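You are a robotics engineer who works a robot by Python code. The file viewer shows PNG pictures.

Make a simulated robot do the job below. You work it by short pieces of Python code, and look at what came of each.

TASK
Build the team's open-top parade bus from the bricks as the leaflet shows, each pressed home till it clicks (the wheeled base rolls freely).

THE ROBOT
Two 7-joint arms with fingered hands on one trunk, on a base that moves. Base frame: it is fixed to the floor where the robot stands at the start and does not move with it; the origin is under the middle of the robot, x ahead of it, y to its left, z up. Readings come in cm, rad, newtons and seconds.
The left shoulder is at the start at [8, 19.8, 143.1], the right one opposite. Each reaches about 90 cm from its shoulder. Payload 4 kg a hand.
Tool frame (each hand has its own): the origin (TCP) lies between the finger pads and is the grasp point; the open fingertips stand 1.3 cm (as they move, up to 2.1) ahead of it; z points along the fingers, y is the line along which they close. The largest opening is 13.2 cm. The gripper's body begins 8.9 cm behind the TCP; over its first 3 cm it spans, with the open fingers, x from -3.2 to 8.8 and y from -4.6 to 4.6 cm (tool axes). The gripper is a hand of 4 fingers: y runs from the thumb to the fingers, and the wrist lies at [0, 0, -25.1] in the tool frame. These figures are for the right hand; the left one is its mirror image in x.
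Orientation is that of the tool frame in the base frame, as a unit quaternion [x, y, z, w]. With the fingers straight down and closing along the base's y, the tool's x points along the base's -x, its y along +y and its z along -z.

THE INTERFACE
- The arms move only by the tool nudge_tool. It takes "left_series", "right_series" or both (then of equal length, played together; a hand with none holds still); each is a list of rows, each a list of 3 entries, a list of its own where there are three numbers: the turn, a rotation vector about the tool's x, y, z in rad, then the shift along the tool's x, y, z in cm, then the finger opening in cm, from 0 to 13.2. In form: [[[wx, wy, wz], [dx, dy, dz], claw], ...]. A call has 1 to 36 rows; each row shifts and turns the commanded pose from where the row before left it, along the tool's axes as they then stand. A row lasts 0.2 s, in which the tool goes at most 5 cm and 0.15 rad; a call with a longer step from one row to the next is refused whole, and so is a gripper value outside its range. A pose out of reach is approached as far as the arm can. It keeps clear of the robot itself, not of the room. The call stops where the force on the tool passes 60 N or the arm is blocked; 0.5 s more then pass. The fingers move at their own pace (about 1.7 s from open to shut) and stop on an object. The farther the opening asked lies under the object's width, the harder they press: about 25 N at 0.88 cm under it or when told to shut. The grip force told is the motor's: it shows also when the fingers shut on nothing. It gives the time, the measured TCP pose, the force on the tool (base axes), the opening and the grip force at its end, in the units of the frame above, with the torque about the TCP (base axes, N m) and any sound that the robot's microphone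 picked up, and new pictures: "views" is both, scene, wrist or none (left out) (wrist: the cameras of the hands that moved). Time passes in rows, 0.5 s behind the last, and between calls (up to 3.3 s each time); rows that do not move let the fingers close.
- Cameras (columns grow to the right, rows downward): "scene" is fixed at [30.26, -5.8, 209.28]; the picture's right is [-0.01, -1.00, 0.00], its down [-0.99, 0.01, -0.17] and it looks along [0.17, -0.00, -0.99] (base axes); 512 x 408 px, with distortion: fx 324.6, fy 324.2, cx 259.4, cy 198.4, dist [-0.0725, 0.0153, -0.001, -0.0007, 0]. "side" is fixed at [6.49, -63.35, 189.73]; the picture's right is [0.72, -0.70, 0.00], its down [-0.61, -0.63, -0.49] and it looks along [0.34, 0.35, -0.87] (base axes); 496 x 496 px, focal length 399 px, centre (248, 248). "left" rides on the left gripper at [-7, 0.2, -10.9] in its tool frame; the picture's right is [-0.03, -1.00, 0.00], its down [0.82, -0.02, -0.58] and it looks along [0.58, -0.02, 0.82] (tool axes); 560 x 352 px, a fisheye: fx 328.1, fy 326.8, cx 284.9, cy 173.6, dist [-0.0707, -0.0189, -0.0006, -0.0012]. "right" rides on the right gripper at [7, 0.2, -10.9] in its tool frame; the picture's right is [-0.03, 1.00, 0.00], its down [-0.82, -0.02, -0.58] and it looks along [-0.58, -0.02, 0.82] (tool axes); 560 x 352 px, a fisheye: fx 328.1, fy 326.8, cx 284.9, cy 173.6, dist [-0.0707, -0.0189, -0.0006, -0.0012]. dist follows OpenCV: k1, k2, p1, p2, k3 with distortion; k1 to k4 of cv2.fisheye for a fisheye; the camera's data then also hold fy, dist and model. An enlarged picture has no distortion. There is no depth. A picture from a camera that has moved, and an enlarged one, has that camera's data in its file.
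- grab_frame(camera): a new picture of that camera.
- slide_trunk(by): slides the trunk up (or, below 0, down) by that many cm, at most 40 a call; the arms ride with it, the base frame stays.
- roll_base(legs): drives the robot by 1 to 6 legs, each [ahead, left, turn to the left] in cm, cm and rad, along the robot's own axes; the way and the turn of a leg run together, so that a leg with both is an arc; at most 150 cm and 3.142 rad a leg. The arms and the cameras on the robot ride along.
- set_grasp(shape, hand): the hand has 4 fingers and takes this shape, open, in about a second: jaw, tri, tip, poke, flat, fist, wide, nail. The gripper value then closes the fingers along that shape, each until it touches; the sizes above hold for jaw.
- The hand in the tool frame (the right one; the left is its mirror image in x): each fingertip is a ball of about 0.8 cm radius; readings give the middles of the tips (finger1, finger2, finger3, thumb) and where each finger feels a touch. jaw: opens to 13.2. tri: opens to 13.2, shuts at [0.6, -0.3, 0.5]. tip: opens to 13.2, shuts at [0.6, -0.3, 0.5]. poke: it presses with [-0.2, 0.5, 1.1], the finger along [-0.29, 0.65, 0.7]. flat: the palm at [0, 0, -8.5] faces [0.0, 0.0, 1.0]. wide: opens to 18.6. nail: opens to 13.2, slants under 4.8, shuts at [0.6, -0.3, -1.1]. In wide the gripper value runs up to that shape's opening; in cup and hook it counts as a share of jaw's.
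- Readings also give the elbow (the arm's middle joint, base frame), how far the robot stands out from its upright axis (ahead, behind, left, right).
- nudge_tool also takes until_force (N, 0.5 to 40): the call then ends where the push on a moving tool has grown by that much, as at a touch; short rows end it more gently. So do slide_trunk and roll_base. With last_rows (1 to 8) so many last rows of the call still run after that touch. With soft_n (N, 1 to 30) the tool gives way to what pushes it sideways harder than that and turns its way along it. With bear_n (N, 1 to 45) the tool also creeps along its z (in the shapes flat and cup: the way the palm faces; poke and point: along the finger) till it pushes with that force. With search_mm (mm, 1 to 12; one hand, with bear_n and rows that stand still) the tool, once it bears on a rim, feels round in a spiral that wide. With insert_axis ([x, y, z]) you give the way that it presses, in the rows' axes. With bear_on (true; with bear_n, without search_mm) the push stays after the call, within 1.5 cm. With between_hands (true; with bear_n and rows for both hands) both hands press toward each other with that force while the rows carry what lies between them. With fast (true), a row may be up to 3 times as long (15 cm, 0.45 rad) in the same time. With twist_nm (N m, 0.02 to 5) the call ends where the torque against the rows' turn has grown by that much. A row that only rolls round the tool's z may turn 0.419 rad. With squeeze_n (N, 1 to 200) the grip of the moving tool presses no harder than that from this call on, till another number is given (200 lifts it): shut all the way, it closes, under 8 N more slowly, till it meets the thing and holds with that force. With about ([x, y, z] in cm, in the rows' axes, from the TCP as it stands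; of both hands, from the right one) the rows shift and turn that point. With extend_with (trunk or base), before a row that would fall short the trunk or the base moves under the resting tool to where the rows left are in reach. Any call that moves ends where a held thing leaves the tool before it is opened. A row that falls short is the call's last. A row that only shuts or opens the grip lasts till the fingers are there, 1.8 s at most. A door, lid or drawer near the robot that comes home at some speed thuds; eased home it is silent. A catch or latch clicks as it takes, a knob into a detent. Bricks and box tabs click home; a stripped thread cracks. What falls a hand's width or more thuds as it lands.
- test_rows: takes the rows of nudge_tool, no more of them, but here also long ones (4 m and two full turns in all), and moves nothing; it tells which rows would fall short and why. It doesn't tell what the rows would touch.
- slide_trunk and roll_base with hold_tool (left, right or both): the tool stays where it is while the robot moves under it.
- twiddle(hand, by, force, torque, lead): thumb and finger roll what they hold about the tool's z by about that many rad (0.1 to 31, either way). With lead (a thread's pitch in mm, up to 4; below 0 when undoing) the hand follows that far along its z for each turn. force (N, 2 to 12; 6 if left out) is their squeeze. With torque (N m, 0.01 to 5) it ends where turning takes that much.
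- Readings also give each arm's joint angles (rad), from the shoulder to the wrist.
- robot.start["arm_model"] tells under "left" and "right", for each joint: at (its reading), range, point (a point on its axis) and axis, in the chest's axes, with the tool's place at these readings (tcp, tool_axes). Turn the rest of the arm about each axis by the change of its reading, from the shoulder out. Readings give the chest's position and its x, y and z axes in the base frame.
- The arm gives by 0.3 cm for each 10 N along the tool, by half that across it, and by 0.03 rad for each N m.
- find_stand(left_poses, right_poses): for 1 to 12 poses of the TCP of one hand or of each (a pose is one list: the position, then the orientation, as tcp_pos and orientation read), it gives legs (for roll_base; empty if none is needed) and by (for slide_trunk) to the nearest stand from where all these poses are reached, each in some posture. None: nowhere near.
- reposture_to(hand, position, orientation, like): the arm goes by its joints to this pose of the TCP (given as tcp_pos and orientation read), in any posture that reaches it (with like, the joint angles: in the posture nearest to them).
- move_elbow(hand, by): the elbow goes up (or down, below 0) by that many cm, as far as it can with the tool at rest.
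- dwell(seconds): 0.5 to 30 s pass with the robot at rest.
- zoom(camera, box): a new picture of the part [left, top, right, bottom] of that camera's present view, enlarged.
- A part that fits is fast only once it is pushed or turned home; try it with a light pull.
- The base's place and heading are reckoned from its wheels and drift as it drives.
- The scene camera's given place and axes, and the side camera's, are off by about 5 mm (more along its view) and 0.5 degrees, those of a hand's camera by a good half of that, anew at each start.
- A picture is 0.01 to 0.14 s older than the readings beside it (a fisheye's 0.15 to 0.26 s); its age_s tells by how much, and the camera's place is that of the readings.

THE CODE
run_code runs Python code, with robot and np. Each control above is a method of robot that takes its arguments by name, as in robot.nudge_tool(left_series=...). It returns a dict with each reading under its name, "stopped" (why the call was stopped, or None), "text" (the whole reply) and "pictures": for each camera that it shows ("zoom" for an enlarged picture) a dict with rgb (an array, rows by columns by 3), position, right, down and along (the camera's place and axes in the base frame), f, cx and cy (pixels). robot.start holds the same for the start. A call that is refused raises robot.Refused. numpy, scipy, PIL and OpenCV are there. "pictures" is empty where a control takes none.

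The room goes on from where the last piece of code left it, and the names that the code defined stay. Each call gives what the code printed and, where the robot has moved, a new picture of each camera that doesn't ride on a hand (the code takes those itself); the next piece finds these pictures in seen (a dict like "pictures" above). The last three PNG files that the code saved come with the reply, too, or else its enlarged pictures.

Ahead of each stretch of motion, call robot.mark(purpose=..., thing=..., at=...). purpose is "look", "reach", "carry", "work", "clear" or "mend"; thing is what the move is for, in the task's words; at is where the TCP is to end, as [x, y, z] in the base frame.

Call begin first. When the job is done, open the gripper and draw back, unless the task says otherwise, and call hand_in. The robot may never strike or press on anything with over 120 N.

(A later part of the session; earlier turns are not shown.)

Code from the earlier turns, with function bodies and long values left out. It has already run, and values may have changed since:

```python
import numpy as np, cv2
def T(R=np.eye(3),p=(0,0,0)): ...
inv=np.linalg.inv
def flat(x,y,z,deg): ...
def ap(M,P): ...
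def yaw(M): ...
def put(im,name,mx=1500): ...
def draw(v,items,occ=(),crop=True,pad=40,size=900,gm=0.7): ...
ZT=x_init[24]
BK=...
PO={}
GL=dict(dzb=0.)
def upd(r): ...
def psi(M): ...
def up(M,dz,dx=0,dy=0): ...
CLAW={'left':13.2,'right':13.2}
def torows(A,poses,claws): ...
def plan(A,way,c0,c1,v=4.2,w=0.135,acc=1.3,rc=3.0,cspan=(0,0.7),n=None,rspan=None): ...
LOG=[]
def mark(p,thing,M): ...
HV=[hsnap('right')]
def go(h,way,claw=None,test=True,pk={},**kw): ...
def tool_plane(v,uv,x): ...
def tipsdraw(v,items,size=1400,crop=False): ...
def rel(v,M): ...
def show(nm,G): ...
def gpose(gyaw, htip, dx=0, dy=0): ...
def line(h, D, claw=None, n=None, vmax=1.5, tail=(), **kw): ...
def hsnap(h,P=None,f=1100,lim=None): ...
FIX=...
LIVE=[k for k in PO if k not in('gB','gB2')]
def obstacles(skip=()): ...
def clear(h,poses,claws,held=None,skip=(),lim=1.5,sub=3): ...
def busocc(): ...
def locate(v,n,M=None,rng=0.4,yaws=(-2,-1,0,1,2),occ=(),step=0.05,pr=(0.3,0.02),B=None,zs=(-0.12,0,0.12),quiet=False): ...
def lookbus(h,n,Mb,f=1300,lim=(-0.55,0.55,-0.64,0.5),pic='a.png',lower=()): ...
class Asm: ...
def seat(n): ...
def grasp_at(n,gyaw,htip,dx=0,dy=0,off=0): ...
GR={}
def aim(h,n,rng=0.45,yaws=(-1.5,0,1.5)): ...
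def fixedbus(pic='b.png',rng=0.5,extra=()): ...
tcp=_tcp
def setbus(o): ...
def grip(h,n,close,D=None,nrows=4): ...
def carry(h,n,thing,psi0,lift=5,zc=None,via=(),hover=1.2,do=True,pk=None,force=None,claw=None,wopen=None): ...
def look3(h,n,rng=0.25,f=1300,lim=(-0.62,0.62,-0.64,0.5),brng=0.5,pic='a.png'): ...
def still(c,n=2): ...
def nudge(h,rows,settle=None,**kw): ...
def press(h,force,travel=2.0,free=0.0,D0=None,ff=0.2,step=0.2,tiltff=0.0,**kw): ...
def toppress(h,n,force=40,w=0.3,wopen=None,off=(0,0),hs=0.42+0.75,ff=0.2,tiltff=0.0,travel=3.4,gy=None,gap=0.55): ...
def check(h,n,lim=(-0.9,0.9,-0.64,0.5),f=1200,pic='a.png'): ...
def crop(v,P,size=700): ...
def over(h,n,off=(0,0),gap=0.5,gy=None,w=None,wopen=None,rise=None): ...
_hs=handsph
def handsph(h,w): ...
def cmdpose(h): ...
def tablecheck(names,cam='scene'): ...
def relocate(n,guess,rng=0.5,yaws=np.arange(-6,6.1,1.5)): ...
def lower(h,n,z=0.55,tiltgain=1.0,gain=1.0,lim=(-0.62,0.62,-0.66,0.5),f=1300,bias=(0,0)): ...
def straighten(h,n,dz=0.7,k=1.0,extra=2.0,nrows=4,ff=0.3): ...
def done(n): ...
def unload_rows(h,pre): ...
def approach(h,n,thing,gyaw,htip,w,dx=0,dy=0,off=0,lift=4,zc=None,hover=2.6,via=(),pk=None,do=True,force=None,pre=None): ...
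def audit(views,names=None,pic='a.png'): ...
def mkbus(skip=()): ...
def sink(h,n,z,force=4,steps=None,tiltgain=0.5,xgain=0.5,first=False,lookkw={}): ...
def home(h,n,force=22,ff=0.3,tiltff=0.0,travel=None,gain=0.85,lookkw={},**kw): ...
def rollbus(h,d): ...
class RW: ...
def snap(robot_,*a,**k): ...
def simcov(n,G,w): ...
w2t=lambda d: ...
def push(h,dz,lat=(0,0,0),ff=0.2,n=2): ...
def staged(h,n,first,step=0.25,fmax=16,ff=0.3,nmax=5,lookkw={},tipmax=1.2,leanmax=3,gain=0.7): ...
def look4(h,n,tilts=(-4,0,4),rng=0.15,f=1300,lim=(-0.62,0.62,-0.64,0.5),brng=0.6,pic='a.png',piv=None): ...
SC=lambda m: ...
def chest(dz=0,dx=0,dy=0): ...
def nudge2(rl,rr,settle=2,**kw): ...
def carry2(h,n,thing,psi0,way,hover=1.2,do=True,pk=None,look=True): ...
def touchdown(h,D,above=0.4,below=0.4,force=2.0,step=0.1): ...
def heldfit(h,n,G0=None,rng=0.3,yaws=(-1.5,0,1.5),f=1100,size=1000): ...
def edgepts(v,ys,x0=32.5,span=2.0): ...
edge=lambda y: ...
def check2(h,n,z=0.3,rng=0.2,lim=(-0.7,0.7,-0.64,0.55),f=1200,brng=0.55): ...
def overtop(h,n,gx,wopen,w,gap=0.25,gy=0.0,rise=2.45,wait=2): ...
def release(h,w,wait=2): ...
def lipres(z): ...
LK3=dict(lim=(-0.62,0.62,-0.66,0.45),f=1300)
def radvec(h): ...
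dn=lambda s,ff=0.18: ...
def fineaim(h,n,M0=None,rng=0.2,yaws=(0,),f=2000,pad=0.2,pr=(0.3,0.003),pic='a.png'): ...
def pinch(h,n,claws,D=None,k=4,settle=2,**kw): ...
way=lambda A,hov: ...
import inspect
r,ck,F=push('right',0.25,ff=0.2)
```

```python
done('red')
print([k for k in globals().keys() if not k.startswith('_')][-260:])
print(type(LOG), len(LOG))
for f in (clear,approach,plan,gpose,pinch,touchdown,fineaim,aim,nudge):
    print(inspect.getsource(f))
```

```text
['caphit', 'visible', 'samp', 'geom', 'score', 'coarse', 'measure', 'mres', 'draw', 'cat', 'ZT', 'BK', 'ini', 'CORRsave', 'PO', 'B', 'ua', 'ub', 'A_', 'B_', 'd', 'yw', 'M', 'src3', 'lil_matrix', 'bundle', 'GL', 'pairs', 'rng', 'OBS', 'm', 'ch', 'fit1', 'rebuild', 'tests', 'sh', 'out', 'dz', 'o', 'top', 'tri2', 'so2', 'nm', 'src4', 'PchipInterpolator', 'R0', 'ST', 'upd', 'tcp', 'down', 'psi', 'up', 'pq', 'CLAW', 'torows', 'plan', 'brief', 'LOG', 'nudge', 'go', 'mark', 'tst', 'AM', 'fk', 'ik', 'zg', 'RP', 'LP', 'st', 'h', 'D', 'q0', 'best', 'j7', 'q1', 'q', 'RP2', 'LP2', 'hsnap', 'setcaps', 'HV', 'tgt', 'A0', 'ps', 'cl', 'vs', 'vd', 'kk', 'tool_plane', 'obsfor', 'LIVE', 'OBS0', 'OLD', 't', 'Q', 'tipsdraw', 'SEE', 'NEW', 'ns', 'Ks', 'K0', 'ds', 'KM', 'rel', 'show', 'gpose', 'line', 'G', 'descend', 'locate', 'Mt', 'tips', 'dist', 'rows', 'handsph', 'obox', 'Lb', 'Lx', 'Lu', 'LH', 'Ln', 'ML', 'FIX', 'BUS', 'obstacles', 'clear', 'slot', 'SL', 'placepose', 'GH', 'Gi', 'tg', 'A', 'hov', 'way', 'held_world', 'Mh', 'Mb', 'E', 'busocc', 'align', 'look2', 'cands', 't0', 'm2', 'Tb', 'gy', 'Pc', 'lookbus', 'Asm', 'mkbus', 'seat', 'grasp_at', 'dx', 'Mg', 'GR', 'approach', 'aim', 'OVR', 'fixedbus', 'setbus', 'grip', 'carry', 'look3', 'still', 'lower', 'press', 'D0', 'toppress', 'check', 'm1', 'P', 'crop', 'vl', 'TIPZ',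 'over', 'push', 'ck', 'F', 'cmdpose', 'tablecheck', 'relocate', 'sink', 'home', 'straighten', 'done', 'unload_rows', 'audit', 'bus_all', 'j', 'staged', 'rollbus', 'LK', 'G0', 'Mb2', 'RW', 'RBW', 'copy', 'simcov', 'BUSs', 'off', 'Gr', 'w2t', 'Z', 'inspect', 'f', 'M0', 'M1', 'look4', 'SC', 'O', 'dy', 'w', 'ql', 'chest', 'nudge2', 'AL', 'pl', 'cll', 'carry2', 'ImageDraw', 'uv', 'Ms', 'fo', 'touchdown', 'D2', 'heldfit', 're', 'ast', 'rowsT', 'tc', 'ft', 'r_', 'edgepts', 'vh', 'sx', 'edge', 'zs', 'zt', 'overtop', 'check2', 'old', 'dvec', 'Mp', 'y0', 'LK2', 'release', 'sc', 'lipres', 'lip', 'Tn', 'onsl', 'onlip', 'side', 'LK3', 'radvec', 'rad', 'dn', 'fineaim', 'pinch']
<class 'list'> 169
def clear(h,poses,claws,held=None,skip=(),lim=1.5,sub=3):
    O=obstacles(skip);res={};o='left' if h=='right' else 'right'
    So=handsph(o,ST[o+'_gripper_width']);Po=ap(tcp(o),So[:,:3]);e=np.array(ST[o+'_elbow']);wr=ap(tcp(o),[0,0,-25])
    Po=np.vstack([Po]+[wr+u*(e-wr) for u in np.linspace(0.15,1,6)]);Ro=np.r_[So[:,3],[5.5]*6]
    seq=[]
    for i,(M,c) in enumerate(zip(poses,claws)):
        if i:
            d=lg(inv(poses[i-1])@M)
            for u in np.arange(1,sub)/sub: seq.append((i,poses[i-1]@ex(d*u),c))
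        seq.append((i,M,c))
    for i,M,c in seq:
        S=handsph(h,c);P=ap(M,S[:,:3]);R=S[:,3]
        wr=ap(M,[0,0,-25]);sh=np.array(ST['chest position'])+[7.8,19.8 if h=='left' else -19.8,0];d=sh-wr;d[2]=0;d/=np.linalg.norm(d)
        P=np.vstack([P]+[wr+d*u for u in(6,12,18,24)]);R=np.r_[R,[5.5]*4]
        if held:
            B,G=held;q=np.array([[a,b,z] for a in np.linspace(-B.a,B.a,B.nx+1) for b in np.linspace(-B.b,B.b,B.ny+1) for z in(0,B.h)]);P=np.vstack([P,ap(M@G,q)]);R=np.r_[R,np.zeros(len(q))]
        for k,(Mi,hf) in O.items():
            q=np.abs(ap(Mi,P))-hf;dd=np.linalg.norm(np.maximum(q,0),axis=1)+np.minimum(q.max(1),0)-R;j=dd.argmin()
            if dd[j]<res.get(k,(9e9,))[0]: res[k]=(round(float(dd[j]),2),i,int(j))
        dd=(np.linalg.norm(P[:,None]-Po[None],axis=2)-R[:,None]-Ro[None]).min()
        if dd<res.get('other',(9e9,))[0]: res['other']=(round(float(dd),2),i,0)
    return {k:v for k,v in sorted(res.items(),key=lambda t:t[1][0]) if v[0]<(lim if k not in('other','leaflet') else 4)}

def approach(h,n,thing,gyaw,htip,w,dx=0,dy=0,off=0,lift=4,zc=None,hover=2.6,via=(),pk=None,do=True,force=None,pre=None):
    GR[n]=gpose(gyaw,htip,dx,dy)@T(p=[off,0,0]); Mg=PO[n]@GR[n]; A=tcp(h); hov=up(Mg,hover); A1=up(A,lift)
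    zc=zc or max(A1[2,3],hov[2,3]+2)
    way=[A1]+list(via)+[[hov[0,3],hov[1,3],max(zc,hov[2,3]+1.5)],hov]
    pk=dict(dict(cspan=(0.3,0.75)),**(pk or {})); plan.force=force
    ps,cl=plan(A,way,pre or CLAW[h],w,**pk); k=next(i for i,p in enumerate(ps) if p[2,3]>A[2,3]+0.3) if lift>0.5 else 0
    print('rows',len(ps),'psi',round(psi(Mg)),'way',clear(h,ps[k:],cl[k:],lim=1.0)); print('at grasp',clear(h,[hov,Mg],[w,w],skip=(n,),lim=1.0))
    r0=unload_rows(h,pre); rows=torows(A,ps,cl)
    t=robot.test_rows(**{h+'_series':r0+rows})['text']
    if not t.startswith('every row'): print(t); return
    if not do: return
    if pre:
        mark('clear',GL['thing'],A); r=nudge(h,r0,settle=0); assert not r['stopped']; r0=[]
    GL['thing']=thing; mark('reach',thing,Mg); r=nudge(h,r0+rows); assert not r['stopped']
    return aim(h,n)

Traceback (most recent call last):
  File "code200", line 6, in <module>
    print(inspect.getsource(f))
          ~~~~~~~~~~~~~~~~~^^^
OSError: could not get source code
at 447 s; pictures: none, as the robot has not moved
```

```python
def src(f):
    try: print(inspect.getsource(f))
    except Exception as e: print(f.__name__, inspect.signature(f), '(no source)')
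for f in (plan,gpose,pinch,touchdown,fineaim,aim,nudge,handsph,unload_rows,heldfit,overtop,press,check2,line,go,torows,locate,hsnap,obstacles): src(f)
print([ (i,str(l)[:100]) for i,l in enumerate(LOG) if 'nail' in str(l)][:5])
print(type(LOG[0]), str(LOG[-1])[:1500])
```

```text
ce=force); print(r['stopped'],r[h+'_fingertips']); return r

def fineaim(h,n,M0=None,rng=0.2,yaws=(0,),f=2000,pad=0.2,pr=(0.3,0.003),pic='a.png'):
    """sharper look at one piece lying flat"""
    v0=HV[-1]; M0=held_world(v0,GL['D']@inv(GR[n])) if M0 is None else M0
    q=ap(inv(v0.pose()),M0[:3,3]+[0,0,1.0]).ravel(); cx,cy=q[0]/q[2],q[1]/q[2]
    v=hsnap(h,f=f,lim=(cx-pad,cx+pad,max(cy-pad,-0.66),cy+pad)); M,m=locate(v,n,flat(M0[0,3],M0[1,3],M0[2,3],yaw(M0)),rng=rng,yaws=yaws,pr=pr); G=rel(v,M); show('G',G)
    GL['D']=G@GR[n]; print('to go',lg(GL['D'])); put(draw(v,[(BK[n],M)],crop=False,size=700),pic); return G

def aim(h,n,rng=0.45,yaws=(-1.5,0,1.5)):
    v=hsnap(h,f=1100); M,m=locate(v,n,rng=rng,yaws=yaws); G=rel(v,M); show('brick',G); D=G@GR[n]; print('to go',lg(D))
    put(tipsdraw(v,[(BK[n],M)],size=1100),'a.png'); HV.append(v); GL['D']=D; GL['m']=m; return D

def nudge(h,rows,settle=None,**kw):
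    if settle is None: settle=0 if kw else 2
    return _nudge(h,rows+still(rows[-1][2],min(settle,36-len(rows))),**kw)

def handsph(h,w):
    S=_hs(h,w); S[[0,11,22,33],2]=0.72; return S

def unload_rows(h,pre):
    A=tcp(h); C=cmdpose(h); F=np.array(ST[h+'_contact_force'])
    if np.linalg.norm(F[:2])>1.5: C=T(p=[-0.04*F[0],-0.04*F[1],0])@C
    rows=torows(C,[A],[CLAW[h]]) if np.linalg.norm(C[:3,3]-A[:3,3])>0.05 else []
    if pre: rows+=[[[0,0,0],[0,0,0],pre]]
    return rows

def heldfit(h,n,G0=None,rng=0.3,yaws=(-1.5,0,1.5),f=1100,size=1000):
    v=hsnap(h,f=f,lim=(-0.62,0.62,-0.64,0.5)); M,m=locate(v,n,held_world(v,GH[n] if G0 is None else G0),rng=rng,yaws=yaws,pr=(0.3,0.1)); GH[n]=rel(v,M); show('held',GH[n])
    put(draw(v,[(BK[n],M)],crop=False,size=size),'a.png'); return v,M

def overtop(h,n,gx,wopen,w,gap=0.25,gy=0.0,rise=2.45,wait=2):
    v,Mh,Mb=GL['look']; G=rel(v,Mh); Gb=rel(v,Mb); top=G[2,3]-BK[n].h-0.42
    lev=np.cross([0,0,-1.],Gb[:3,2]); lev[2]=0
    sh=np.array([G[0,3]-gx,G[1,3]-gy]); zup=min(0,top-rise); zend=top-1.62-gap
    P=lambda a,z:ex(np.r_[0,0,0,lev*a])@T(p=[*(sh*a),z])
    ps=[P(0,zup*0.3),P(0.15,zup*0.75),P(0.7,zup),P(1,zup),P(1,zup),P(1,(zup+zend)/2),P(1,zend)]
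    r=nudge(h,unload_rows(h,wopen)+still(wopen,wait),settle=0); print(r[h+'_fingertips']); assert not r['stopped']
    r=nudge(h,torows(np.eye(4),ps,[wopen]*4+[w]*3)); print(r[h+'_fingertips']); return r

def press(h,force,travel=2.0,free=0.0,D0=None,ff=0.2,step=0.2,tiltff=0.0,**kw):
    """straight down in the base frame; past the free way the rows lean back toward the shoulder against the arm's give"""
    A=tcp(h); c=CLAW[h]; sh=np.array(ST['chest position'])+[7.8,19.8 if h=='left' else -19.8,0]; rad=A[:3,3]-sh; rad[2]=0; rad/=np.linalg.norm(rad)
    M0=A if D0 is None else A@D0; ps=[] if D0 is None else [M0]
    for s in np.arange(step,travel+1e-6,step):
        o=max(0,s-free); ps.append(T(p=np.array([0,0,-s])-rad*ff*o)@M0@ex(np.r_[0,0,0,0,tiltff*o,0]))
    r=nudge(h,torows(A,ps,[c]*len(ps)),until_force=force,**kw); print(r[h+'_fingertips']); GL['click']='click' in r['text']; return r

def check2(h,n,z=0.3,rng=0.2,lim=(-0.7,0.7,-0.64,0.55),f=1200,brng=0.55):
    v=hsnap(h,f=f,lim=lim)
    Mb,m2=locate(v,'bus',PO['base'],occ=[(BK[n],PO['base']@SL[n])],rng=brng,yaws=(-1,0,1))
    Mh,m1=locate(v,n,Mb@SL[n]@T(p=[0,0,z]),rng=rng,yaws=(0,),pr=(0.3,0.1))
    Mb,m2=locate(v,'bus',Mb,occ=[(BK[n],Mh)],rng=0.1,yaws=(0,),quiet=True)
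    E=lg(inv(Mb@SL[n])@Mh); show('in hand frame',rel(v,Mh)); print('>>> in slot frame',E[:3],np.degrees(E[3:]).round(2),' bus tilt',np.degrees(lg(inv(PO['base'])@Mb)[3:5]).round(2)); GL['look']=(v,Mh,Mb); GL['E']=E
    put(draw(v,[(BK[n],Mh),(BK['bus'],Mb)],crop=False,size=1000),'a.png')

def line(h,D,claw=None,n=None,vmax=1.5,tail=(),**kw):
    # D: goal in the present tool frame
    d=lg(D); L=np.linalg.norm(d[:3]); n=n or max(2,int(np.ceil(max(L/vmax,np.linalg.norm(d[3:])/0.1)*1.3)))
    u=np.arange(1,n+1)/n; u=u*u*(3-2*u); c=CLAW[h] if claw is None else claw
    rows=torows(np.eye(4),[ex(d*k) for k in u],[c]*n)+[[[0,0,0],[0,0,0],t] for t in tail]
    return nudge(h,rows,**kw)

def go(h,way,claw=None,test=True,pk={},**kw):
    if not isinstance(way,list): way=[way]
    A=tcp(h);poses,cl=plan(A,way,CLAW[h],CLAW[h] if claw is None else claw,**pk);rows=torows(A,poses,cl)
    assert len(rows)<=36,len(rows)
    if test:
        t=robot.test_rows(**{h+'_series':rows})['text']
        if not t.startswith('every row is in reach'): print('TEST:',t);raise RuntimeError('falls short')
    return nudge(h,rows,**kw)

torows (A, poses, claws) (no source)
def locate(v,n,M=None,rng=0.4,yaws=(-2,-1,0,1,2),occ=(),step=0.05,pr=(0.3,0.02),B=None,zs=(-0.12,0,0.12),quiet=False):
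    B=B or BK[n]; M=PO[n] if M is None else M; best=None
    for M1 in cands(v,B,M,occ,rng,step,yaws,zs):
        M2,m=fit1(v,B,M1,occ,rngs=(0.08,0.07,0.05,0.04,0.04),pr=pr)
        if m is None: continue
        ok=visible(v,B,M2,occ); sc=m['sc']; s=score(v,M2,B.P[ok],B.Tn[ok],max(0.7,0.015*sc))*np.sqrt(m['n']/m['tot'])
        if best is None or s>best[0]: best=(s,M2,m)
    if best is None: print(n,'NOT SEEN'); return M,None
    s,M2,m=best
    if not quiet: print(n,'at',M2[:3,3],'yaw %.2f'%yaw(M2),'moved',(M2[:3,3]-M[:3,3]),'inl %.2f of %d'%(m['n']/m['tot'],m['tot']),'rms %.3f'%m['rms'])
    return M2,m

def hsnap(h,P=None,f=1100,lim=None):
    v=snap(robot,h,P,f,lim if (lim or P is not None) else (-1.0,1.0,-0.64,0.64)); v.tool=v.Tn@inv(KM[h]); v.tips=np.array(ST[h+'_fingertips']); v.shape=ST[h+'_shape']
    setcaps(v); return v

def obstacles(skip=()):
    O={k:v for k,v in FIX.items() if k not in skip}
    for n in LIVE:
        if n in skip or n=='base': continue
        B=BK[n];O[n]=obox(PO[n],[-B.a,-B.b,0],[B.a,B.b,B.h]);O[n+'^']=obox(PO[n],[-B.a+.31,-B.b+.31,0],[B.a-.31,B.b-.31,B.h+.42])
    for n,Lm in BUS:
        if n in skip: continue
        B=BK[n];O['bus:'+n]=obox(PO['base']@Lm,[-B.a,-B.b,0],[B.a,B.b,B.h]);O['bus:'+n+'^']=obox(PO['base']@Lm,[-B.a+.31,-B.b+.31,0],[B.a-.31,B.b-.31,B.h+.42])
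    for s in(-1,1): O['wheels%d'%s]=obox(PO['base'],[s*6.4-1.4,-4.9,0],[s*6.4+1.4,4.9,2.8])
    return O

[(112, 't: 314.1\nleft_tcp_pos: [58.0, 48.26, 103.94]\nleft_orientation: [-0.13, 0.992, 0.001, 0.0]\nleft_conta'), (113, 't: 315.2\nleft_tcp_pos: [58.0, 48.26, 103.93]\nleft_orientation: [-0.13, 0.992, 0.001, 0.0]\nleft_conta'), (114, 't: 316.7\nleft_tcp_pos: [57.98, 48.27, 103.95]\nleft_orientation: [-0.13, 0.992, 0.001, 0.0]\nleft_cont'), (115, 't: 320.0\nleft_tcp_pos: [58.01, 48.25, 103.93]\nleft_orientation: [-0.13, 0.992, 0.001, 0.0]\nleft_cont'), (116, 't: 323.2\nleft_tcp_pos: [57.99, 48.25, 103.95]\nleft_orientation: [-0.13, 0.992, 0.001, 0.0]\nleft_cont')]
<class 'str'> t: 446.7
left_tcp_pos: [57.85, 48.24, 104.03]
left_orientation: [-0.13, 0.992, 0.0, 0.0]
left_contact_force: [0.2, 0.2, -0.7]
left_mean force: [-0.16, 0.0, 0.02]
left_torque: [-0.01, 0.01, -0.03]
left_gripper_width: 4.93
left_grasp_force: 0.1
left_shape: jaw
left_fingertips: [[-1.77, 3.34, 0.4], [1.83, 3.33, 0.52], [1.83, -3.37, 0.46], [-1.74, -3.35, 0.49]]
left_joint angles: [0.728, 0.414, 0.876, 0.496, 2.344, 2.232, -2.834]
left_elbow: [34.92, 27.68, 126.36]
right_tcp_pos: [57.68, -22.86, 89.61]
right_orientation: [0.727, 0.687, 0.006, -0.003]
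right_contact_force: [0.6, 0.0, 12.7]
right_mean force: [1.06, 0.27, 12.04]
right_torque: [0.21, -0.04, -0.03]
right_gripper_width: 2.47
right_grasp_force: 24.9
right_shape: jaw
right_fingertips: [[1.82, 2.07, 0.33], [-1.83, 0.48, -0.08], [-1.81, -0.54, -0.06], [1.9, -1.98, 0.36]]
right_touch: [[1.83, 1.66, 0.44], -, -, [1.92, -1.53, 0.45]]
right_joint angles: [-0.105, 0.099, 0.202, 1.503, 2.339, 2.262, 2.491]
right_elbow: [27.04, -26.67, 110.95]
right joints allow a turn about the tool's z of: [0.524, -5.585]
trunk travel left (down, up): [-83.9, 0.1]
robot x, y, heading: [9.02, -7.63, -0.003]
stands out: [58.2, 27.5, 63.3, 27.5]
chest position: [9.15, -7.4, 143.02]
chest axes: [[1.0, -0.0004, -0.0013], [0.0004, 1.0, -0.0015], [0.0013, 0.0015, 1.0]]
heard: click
at 447 s; pictures: none, as the robot has not moved
```

```python
print([k for k in robot.start.keys()])
print(robot.start['text'][:3000])
for k in ('blk','brn','tan','org','blue'): print(k,np.round(PO[k][:3,3],2),round(yaw(PO[k]),1),vars(BK[k]).keys() if k=='blk' else '', BK[k].h, BK[k].kind)
print(FIX.keys())
```

```text
['stopped', 'text', 't', 'left_tcp_pos', 'left_orientation', 'left_contact_force', 'left_torque', 'left_gripper_width', 'left_grasp_force', 'left_shape', 'left_fingertips', 'left_joint angles', 'left_elbow', 'right_tcp_pos', 'right_orientation', 'right_contact_force', 'right_torque', 'right_gripper_width', 'right_grasp_force', 'right_shape', 'right_fingertips', 'right_joint angles', 'right_elbow', 'trunk travel left (down, up)', 'robot x, y, heading', 'stands out', 'chest position', 'chest axes', 'pictures', 'arm_model']
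t: 0.0
left_tcp_pos: [53.86, 0.15, 99.77]
left_orientation: [0.0, 1.0, 0.0, -0.002]
left_contact_force: [0.3, 0.3, -1.5]
left_torque: [0.01, 0.02, 0.03]
left_gripper_width: 13.22
left_grasp_force: 0.0
left_shape: jaw
left_fingertips: [[-1.86, 7.34, 0.55], [1.84, 7.41, 0.49], [1.82, -7.43, 0.54], [-1.81, -7.38, 0.47]]
left_joint angles: [-0.403, 0.483, 0.115, 1.379, 2.073, 2.604, -2.234]
left_elbow: [26.66, 11.87, 116.25]
right_tcp_pos: [22.24, -45.25, 99.72]
right_orientation: [-0.001, 1.0, 0.001, -0.001]
right_contact_force: [-0.1, 1.0, -0.2]
right_torque: [0.0, 0.03, 0.01]
right_gripper_width: 13.19
right_grasp_force: 0.1
right_shape: jaw
right_fingertips: [[1.78, 7.45, 0.57], [-1.78, 7.4, 0.51], [-1.83, -7.37, 0.55], [1.81, -7.42, 0.48]]
right_joint angles: [1.063, -0.672, 1.091, 1.566, 2.059, 2.621, -0.574]
right_elbow: [7.7, -19.24, 116.07]
trunk travel left (down, up): [-84.0, 0.0]
robot x, y, heading: [-0.48, 0.2, 0.004]
stands out: [63.4, 27.5, 28.5, 53.5]
chest position: [0.21, -0.24, 143.08]
chest axes: [[1.0, 0.0, -0.0017], [0.0, 1.0, 0.001], [0.0017, -0.001, 1.0]]
blk [ 53.58 -44.83  77.74] -64.5 dict_keys(['nx', 'ny', 'h', 'kind', 'a', 'b', 'studs', 'z0', 'P', 'Tn', 'K']) 0.64 box
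brn [ 50.67 -39.3   77.74] -96.3  1.92 round
tan [ 33.32 -76.01  77.74] -62.9  1.92 round
org [ 82.16 -41.47  77.74] -88.0  1.92 round
blue [59.61 50.66 77.74] -74.6  1.92 box
dict_keys(['leaflet', 'leaf foot', 'housing', 'hopper', 'ball', 'globe', 'dark plate'])
at 447 s; pictures: none, as the robot has not moved
```

```python
import re
for i,l in enumerate(LOG):
    if 'right_shape: nail' in l or (i in (110,111) ):
        g=lambda k:(re.search(k+r': (.*)',l) or [0,''])[1]
        print(i,g('^t'),g('right_shape'),g('right_tcp_pos'),'w',g('right_gripper_width'),'g',g('right_grasp_force'),'F',g('right_contact_force'),'tips',g('right_fingertips'),'touch',g('right_touch'))
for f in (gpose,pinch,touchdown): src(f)
print(np.round(handsph('right',4.2),2)[:11])
```

```text
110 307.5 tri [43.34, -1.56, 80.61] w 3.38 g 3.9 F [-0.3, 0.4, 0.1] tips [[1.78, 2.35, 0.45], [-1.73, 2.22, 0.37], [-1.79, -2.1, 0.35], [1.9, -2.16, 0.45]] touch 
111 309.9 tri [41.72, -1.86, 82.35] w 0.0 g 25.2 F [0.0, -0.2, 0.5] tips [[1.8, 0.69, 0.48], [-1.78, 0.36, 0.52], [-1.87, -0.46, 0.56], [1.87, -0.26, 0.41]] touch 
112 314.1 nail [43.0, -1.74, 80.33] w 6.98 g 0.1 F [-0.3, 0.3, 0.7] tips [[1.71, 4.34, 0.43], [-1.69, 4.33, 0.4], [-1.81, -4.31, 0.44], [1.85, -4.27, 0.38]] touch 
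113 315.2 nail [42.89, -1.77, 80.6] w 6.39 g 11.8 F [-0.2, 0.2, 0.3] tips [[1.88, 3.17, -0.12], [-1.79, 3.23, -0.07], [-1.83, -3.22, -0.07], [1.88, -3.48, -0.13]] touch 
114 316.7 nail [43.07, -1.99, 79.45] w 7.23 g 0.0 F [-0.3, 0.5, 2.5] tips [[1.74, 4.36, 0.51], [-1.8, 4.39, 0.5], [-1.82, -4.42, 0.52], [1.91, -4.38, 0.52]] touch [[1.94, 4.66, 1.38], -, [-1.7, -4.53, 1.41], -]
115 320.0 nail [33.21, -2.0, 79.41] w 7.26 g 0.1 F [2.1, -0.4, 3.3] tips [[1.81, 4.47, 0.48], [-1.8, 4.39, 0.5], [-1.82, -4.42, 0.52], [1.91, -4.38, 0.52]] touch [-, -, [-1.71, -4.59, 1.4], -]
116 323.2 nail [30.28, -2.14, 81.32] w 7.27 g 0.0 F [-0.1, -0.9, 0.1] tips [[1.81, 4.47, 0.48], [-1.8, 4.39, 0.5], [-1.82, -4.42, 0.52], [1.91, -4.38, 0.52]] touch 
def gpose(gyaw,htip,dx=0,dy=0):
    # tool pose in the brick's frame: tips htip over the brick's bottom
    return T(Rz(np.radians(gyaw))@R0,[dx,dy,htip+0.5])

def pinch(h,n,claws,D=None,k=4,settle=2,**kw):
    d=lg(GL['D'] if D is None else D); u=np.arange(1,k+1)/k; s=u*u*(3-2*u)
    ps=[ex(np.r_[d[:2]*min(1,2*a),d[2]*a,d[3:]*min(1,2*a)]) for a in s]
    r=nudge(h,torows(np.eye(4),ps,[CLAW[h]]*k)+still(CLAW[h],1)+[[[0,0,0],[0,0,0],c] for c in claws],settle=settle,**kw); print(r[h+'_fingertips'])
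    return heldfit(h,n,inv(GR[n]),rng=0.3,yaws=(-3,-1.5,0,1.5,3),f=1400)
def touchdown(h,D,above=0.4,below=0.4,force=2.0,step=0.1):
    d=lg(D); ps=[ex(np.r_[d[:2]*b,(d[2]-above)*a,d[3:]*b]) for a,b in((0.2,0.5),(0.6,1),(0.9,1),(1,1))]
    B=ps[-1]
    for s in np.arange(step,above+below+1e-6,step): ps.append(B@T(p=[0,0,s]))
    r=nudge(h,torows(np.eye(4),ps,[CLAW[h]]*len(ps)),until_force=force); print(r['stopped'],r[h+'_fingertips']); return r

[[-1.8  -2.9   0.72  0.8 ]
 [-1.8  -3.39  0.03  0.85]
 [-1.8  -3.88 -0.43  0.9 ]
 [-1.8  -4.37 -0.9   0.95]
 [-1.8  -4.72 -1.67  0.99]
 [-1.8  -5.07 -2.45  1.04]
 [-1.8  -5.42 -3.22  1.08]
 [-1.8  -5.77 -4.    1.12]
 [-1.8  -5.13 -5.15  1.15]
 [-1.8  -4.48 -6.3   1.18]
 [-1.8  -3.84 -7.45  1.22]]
at 447 s; pictures: none, as the robot has not moved
```

```python
print(LIVE)
for k,(Mi,hf) in FIX.items():
    if k.startswith('leaf'): print(k,np.round(inv(Mi),2),hf)
def sphclear(h,M,w,skip=()):
    # true round clearance to the brown round + boxes to the rest
    S=handsph(h,w);P=ap(M,S[:,:3]);R=S[:,3]; out={}
    c=PO['brn'][:3,3]; dr=np.linalg.norm(P[:,:2]-c[:2],axis=1)-1.6; dz=P[:,2]-(c[2]+2.3)
    dd=np.hypot(np.maximum(dr,0),np.maximum(dz,0))+np.minimum(np.maximum(dr,dz),0)-R; out['brn']=(round(dd.min(),2),int(dd.argmin()))
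    for k,(Mi,hf) in obstacles(skip).items():
        if k.startswith('brn'): continue
        q=np.abs(ap(Mi,P))-hf;dd=np.linalg.norm(np.maximum(q,0),axis=1)+np.minimum(q.max(1),0)-R
        if dd.min()<1.5: out[k]=(round(dd.min(),2),int(dd.argmin()))
    return out
for gy in (0,90,180,270):
    for off in (-1.8,1.8):
        M=PO['blk']@gpose(gy,0.95)@T(p=[off,0,0])
        print('psi',round(psi(M)),'off',off,'open',sphclear('right',M,4.2,skip=('blk',)),'shut',sphclear('right',M,0.0,skip=('blk',)))
```

```text
['base', 'blk', 'blue', 'org', 'brn', 'tan']
leaflet [[ -0.04   0.49  -0.87  64.59]
 [ -1.    -0.02   0.04 -59.07]
 [  0.     0.87   0.49  90.85]
 [  0.     0.     0.     1.  ]] [21.   15.15  0.3 ]
leaf foot [[  1.     0.04   0.    66.46]
 [ -0.04   1.     0.   -59.14]
 [  0.     0.     1.    77.99]
 [  0.     0.     0.     1.  ]] [ 9.55 21.    0.25]
psi -64 off -1.8 open {'brn': (np.float64(4.39), 22), 'leaflet': (np.float64(-1.25), 14), 'leaf foot': (np.float64(-0.57), 11)} shut {'brn': (np.float64(3.87), 22), 'leaflet': (np.float64(-0.89), 18), 'leaf foot': (np.float64(0.54), 12)}
psi -64 off 1.8 open {'brn': (np.float64(1.35), 22), 'leaflet': (np.float64(0.22), 14), 'leaf foot': (np.float64(0.45), 12)} shut {'brn': (np.float64(0.31), 22), 'leaflet': (np.float64(0.59), 18)}
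psi 26 off -1.8 open {'brn': (np.float64(-0.65), 36), 'leaflet': (np.float64(-1.02), 0), 'leaf foot': (np.float64(-0.57), 0)} shut {'brn': (np.float64(0.65), 37), 'leaflet': (np.float64(-0.18), 3), 'leaf foot': (np.float64(-0.37), 0)}
psi 26 off 1.8 open {'brn': (np.float64(-0.65), 14)} shut {'brn': (np.float64(0.65), 15)}
psi 116 off -1.8 open {'brn': (np.float64(1.35), 11), 'leaflet': (np.float64(0.22), 25), 'leaf foot': (np.float64(0.45), 23)} shut {'brn': (np.float64(0.31), 11), 'leaflet': (np.float64(0.59), 29)}
psi 116 off 1.8 open {'brn': (np.float64(4.39), 11), 'leaflet': (np.float64(-1.25), 25), 'leaf foot': (np.float64(-0.57), 22)} shut {'brn': (np.float64(3.87), 11), 'leaflet': (np.float64(-0.89), 29), 'leaf foot': (np.float64(0.54), 23)}
psi -154 off -1.8 open {'brn': (np.float64(-0.65), 25)} shut {'brn': (np.float64(0.65), 26)}
psi -154 off 1.8 open {'brn': (np.float64(-0.65), 3), 'leaflet': (np.float64(-1.02), 33), 'leaf foot': (np.float64(-0.57), 33)} shut {'brn': (np.float64(0.65), 4), 'leaflet': (np.float64(-0.18), 36), 'leaf foot': (np.float64(-0.37), 33)}
at 447 s; pictures: none, as the robot has not moved
```

```python
h='right'
A=tcp(h); mark('clear','red 2x2 brick',up(A,4))
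r=nudge(h,unload_rows(h,4.0)+still(4.0,2),settle=0); print(r[h+'_fingertips']); assert not r['stopped']
A=tcp(h); ps=[up(A,z) for z in (0.6,1.8,3.2,4.0)]
r=nudge(h,torows(A,ps,[4.0,4.0,5.5,7.0]),settle=0); assert not r['stopped']
GL['thing']='black 2x2 plate'
mark('reach','black 2x2 plate',PO['blk']@gpose(0,0.95))
r=robot.set_grasp(shape='nail',hand='right'); upd(r); LOG.append(r['text']); CLAW[h]=13.2
print(r['right_fingertips'],r['right_gripper_width'],r['right_tcp_pos'])
v=hsnap(h,f=1100,lim=(-0.62,0.62,-0.66,0.5)); Mb,m=locate(v,'bus',PO['base'],rng=0.6,yaws=(-1,0,1)); put(draw(v,[(BK['bus'],Mb)],crop=False,size=800),'a.png')
for gy in (0,90,180,270): print(gy,round(psi(PO['blk']@gpose(gy,0.95))))
```

```text
t 448.4 right [ 57.56 -22.83  89.68] psi -93.24 tilt [0.33 0.31] F [-0.6, 0.1, -0.8] Tq [0.0, -0.03, 0.05] w 4.16 g 0.0  
    left_mean force: [0.05, -0.27, -0.14] | right_mean force: [0.03, 0.09, -0.18] | right joints allow a turn about the tool's z of: [0.524, -5.585]
[[1.79, 2.76, 0.52], [-1.74, 2.64, 0.53], [-1.82, -2.78, 0.42], [1.89, -2.86, 0.47]]
t 449.7 right [ 57.56 -22.97  93.66] psi -93.24 tilt [0.17 0.32] F [-1.2, -0.5, 0.1] Tq [0.01, 0.01, -0.06] w 6.88 g 0.1  
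    right joints allow a turn about the tool's z of: [0.698, -5.585]
[[1.76, 7.34, 0.67], [-1.74, 7.32, 0.58], [-1.78, -7.28, 0.65], [1.85, -7.35, 0.63]] 12.65 [57.57, -22.97, 93.7]
bus at [ 59.106 -25.776  77.852] yaw -93.37 moved [0.138 0.148 0.108] inl 0.70 of 2011 rms 0.009
0 -64
90 26
180 116
270 -154
at 451 s; pictures: scene, side, a.png
```

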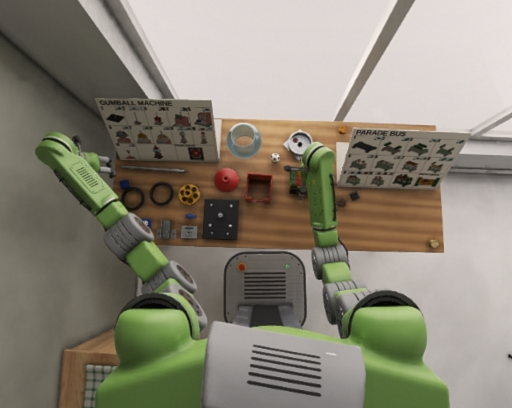

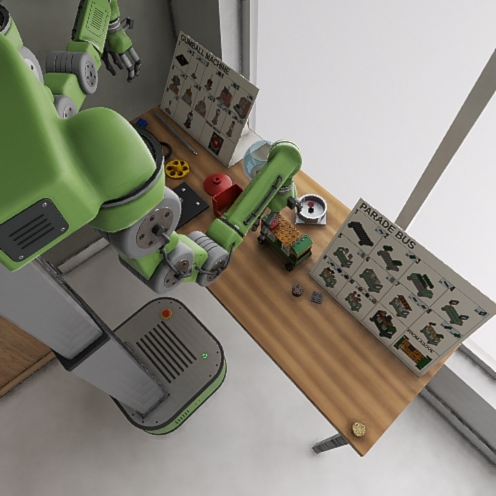

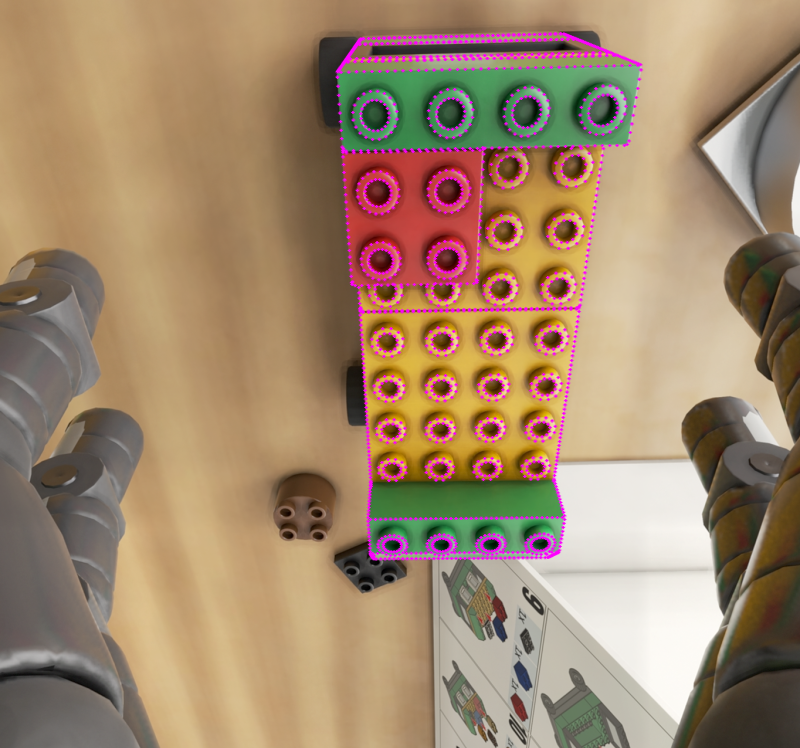

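```python
PO['base']=flat(Mb[0,3],Mb[1,3],ZT,yaw(Mb))
n='blk'; GR[n]=gpose(0,0.95)@T(p=[1.65,0,0]); Mg=PO[n]@GR[n]; hov=up(Mg,2.8); A=tcp(h)
wy=[[53.5,-31,94.0],[51.8,-41.5,89.5],T(p=[-0.4,0,2.5])@hov,hov]
plan.force=None
ps,cl=plan(A,wy,13.2,3.9,cspan=(0.0,0.55),v=3.0)
print(len(ps),np.array([np.r_[p[:3,3],psi(p),c] for p,c in zip(ps,cl)]).round(1))
print(clear(h,ps,[max(c,13.2-1.55*i) for i,c in enumerate(cl)],lim=1.5))
rows=torows(A,ps,cl); print(robot.test_rows(right_series=rows)['text'][:100])
```

```text
13 [[ 57.4 -23.4  93.7 -93.2  11.9]
 [ 56.8 -24.6  93.8 -93.2  10.6]
 [ 55.8 -26.5  93.8 -93.2   9.3]
 [ 54.5 -29.1  93.9 -93.    8. ]
 [ 53.6 -31.7  93.4 -89.7   6.7]
 [ 53.  -34.3  92.5 -85.1   5.4]
 [ 52.5 -36.9  91.5 -80.4   4.1]
 [ 52.2 -39.4  90.1 -75.8   3.9]
 [ 52.  -41.6  88.4 -71.2   3.9]
 [ 52.3 -42.8  85.9 -66.6   3.9]
 [ 52.6 -43.3  83.7 -64.6   3.9]
 [ 52.8 -43.3  82.4 -64.5   3.9]
 [ 52.9 -43.3  82.  -64.5   3.9]]
{'bus:slope^': (0.82, 6, 33), 'bus:slope': (1.06, 6, 33), 'leaflet': (1.62, 12, 14)}
every row is in reach
right fingertips at the last pose, as now bent (base frame): [[58.7, -38.6, 81
at 451 s; pictures: scene, side
```

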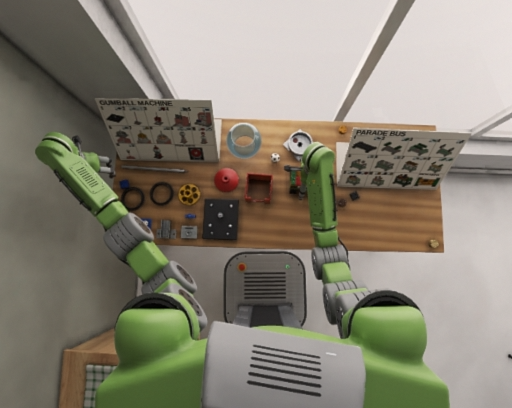

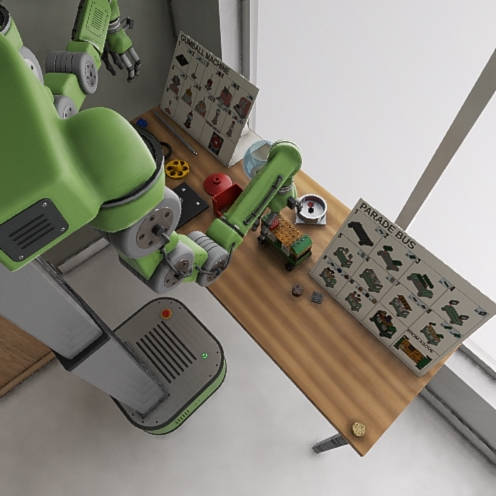

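```python
wy=[[53.5,-32,94.8],[51.6,-41.5,91.0],T(p=[-0.4,0,2.5])@hov,hov]
ps,cl=plan(A,wy,13.2,3.9,cspan=(0.0,0.55),v=3.0)
print(len(ps),clear(h,ps,[max(c,13.2-1.55*i) for i,c in enumerate(cl)],lim=2))
rows=torows(A,ps,cl); assert robot.test_rows(right_series=rows)['text'].startswith('every row')
mark('reach','black 2x2 plate',Mg); r=nudge(h,rows); print(r[h+'_fingertips']); assert not r['stopped']
aim(h,'blk')
```

```text
13 {'leaflet': (1.62, 12, 14), 'brn': (1.86, 12, 22), 'brn^': (1.91, 12, 22)}
t 453.6 right [ 52.79 -43.29  82.02] psi -64.58 tilt [0. 0.] F [0.7, -0.6, 0.1] Tq [0.02, -0.01, -0.05] w 3.87 g 0.0  
    left_mean force: [0.32, -0.27, 0.21] | right_mean force: [0.21, -0.28, 0.22] | right joints allow a turn about the tool's z of: [1.222, -4.712]
[[1.8, 2.68, -1.1], [-1.85, 2.64, -1.15], [-1.8, -2.8, -1.13], [1.9, -2.77, -1.19]]
blk at [ 53.416 -44.603  77.794] yaw -64.33 moved [-0.164  0.229  0.051] inl 0.66 of 263 rms 0.009
brick [-1.512  0.053  4.295] yaw 0.29 tilt [-0.1   0.62]
to go [ 0.122  0.047  2.828  0.002  0.011 -0.005]
at 454 s; pictures: scene, side, a.png
```

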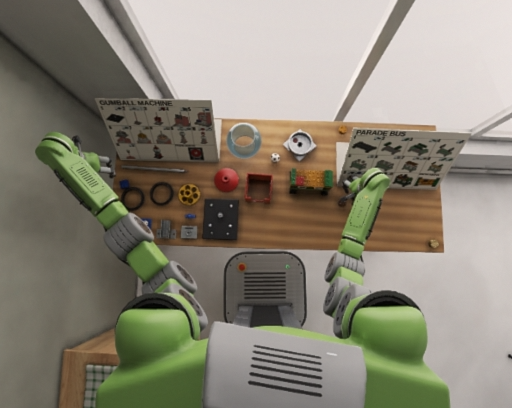

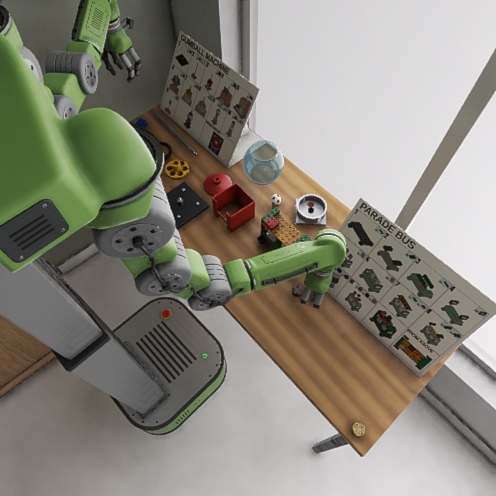

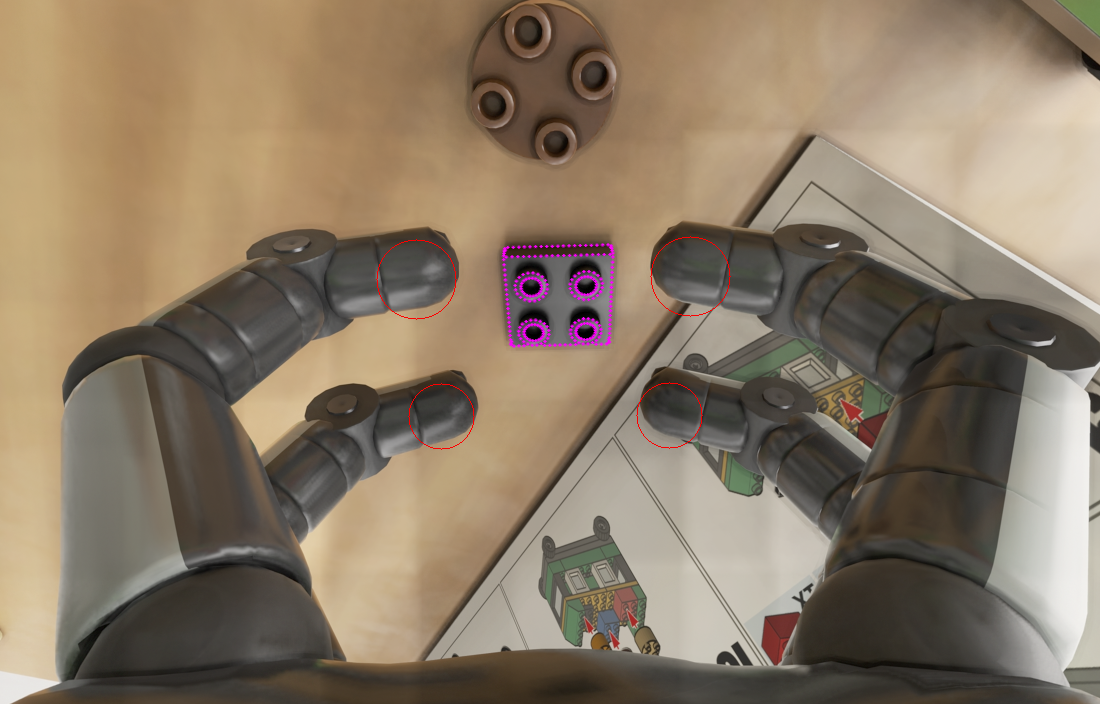

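```python
v=HV[-1]; print([a for a in dir(v) if not a.startswith('_')]); print(v.rgb.shape if hasattr(v,'rgb') else None)
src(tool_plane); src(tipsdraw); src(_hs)
```

```text
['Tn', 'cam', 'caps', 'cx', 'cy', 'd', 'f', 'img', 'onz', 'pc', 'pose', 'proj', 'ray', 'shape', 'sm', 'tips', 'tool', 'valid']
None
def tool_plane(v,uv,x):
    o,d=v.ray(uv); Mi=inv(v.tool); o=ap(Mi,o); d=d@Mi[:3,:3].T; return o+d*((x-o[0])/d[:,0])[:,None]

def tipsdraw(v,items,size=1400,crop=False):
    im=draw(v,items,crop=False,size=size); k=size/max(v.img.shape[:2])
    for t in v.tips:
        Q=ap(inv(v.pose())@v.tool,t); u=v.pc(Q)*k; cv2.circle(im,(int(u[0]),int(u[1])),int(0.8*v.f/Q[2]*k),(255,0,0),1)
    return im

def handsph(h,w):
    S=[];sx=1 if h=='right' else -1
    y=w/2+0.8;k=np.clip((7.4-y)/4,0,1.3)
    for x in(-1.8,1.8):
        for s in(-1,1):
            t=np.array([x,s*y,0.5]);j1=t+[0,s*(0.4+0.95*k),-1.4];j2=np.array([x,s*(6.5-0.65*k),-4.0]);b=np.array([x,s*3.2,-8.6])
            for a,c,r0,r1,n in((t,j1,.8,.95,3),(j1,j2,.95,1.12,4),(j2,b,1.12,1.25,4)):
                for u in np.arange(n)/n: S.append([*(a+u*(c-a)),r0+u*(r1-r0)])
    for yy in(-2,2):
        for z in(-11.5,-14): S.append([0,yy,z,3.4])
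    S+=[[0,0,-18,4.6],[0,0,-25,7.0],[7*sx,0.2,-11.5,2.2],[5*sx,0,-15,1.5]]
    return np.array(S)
at 454 s; pictures: none, as the robot has not moved
```

```python
k=max(v.img.shape[:2])/1100; print(v.img.shape)
def tp(uv,x): return tool_plane(v,np.array([uv],float)*k,x)[0].round(2)
for X in (0.85,1.0):
  print('X',X)
  print('DIP near R',tp((822,238),1.8+X),'far R',tp((777,399),-1.8+X),'near L',tp((291,245),1.8+X),'far L',tp((341,404),-1.8+X))
  print('PIP near R',tp((1022,325),1.8+X+0.2))
def tz(uv,z):
    o,d=v.ray(np.array([uv],float)*k); Mi=inv(v.tool); o=ap(Mi,o); d=d@Mi[:3,:3].T; return (o+d*((z-o[2])/d[:,2])[:,None])[0]
e1,e2=tz((813,137),4.2),tz((428,657),4.2); print('leaflet edge in tool',e1,e2,'world',ap(v.tool,e1),ap(v.tool,e2))
# look at finger from the fixed side camera too
P=ap(tcp(h),[0,0,-1]); vs=snap(robot,'side',P,3000,None); print(vs.img.shape); put(vs.img,'b.png')
v2=hsnap(h,f=2200,lim=(0.05,0.55,-0.35,0.15)); put(v2.img,'a.png')
```

```text
(1408, 2200, 3)
X 0.85
DIP near R [ 2.65  5.   -1.28] far R [-0.95  4.8  -1.67] near L [ 2.65 -5.09 -1.11] far L [-0.95 -4.85 -1.62]
PIP near R [ 2.85  6.28 -4.65]
X 1.0
DIP near R [ 2.8   4.83 -1.61] far R [-0.8   4.71 -1.84] near L [ 2.8  -4.92 -1.44] far L [-0.8  -4.75 -1.79]
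PIP near R [ 3.    6.06 -4.88]
leaflet edge in tool [3.052 6.821 4.2  ] [-24.505  -7.579   4.2  ] world [ 57.574 -37.578  77.892] [ 56.376 -68.648  77.889]
Traceback (most recent call last):
  File "code209", line 12, in <module>
    P=ap(tcp(h),[0,0,-1]); vs=snap(robot,'side',P,3000,None); print(vs.img.shape); put(vs.img,'b.png')
                              ~~~~^^^^^^^^^^^^^^^^^^^^^^^^^^
  File "code82", line 15, in snap
    def snap(robot_,*a,**k): return _snap(RBW,*a,**k)
                                    ~~~~~^^^^^^^^^^^^
IndexError: too many indices for array: array is 1-dimensional, but 2 were indexed
at 454 s; pictures: none, as the robot has not moved
```

```python
v2=hsnap(h,f=3000,lim=(0.1,0.45,-0.3,0.15)); put(v2.img,'a.png')
Mbr,m=locate(HV[-1],'brn',rng=0.45,yaws=(-3,0,3)); show('brn',rel(HV[-1],Mbr))
G=fineaim(h,'blk',pic='b.png')
```

```text
brn at [ 50.488 -39.091  77.78 ] yaw -96.19 moved [-0.186  0.208  0.036] inl 0.71 of 211 rms 0.009
brn [ 4.722 -0.23   4.309] yaw -31.58 tilt [-0.28 -0.02]
blk at [ 53.43  -44.638  77.745] yaw -64.38 moved [ 0.015 -0.035 -0.049] inl 0.63 of 263 rms 0.010
G [-1.55   0.051  4.344] yaw 0.24 tilt [-0.14  0.15]
to go [ 0.096  0.048  2.89   0.002  0.003 -0.004]
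at 454 s; pictures: a.png, b.png
```

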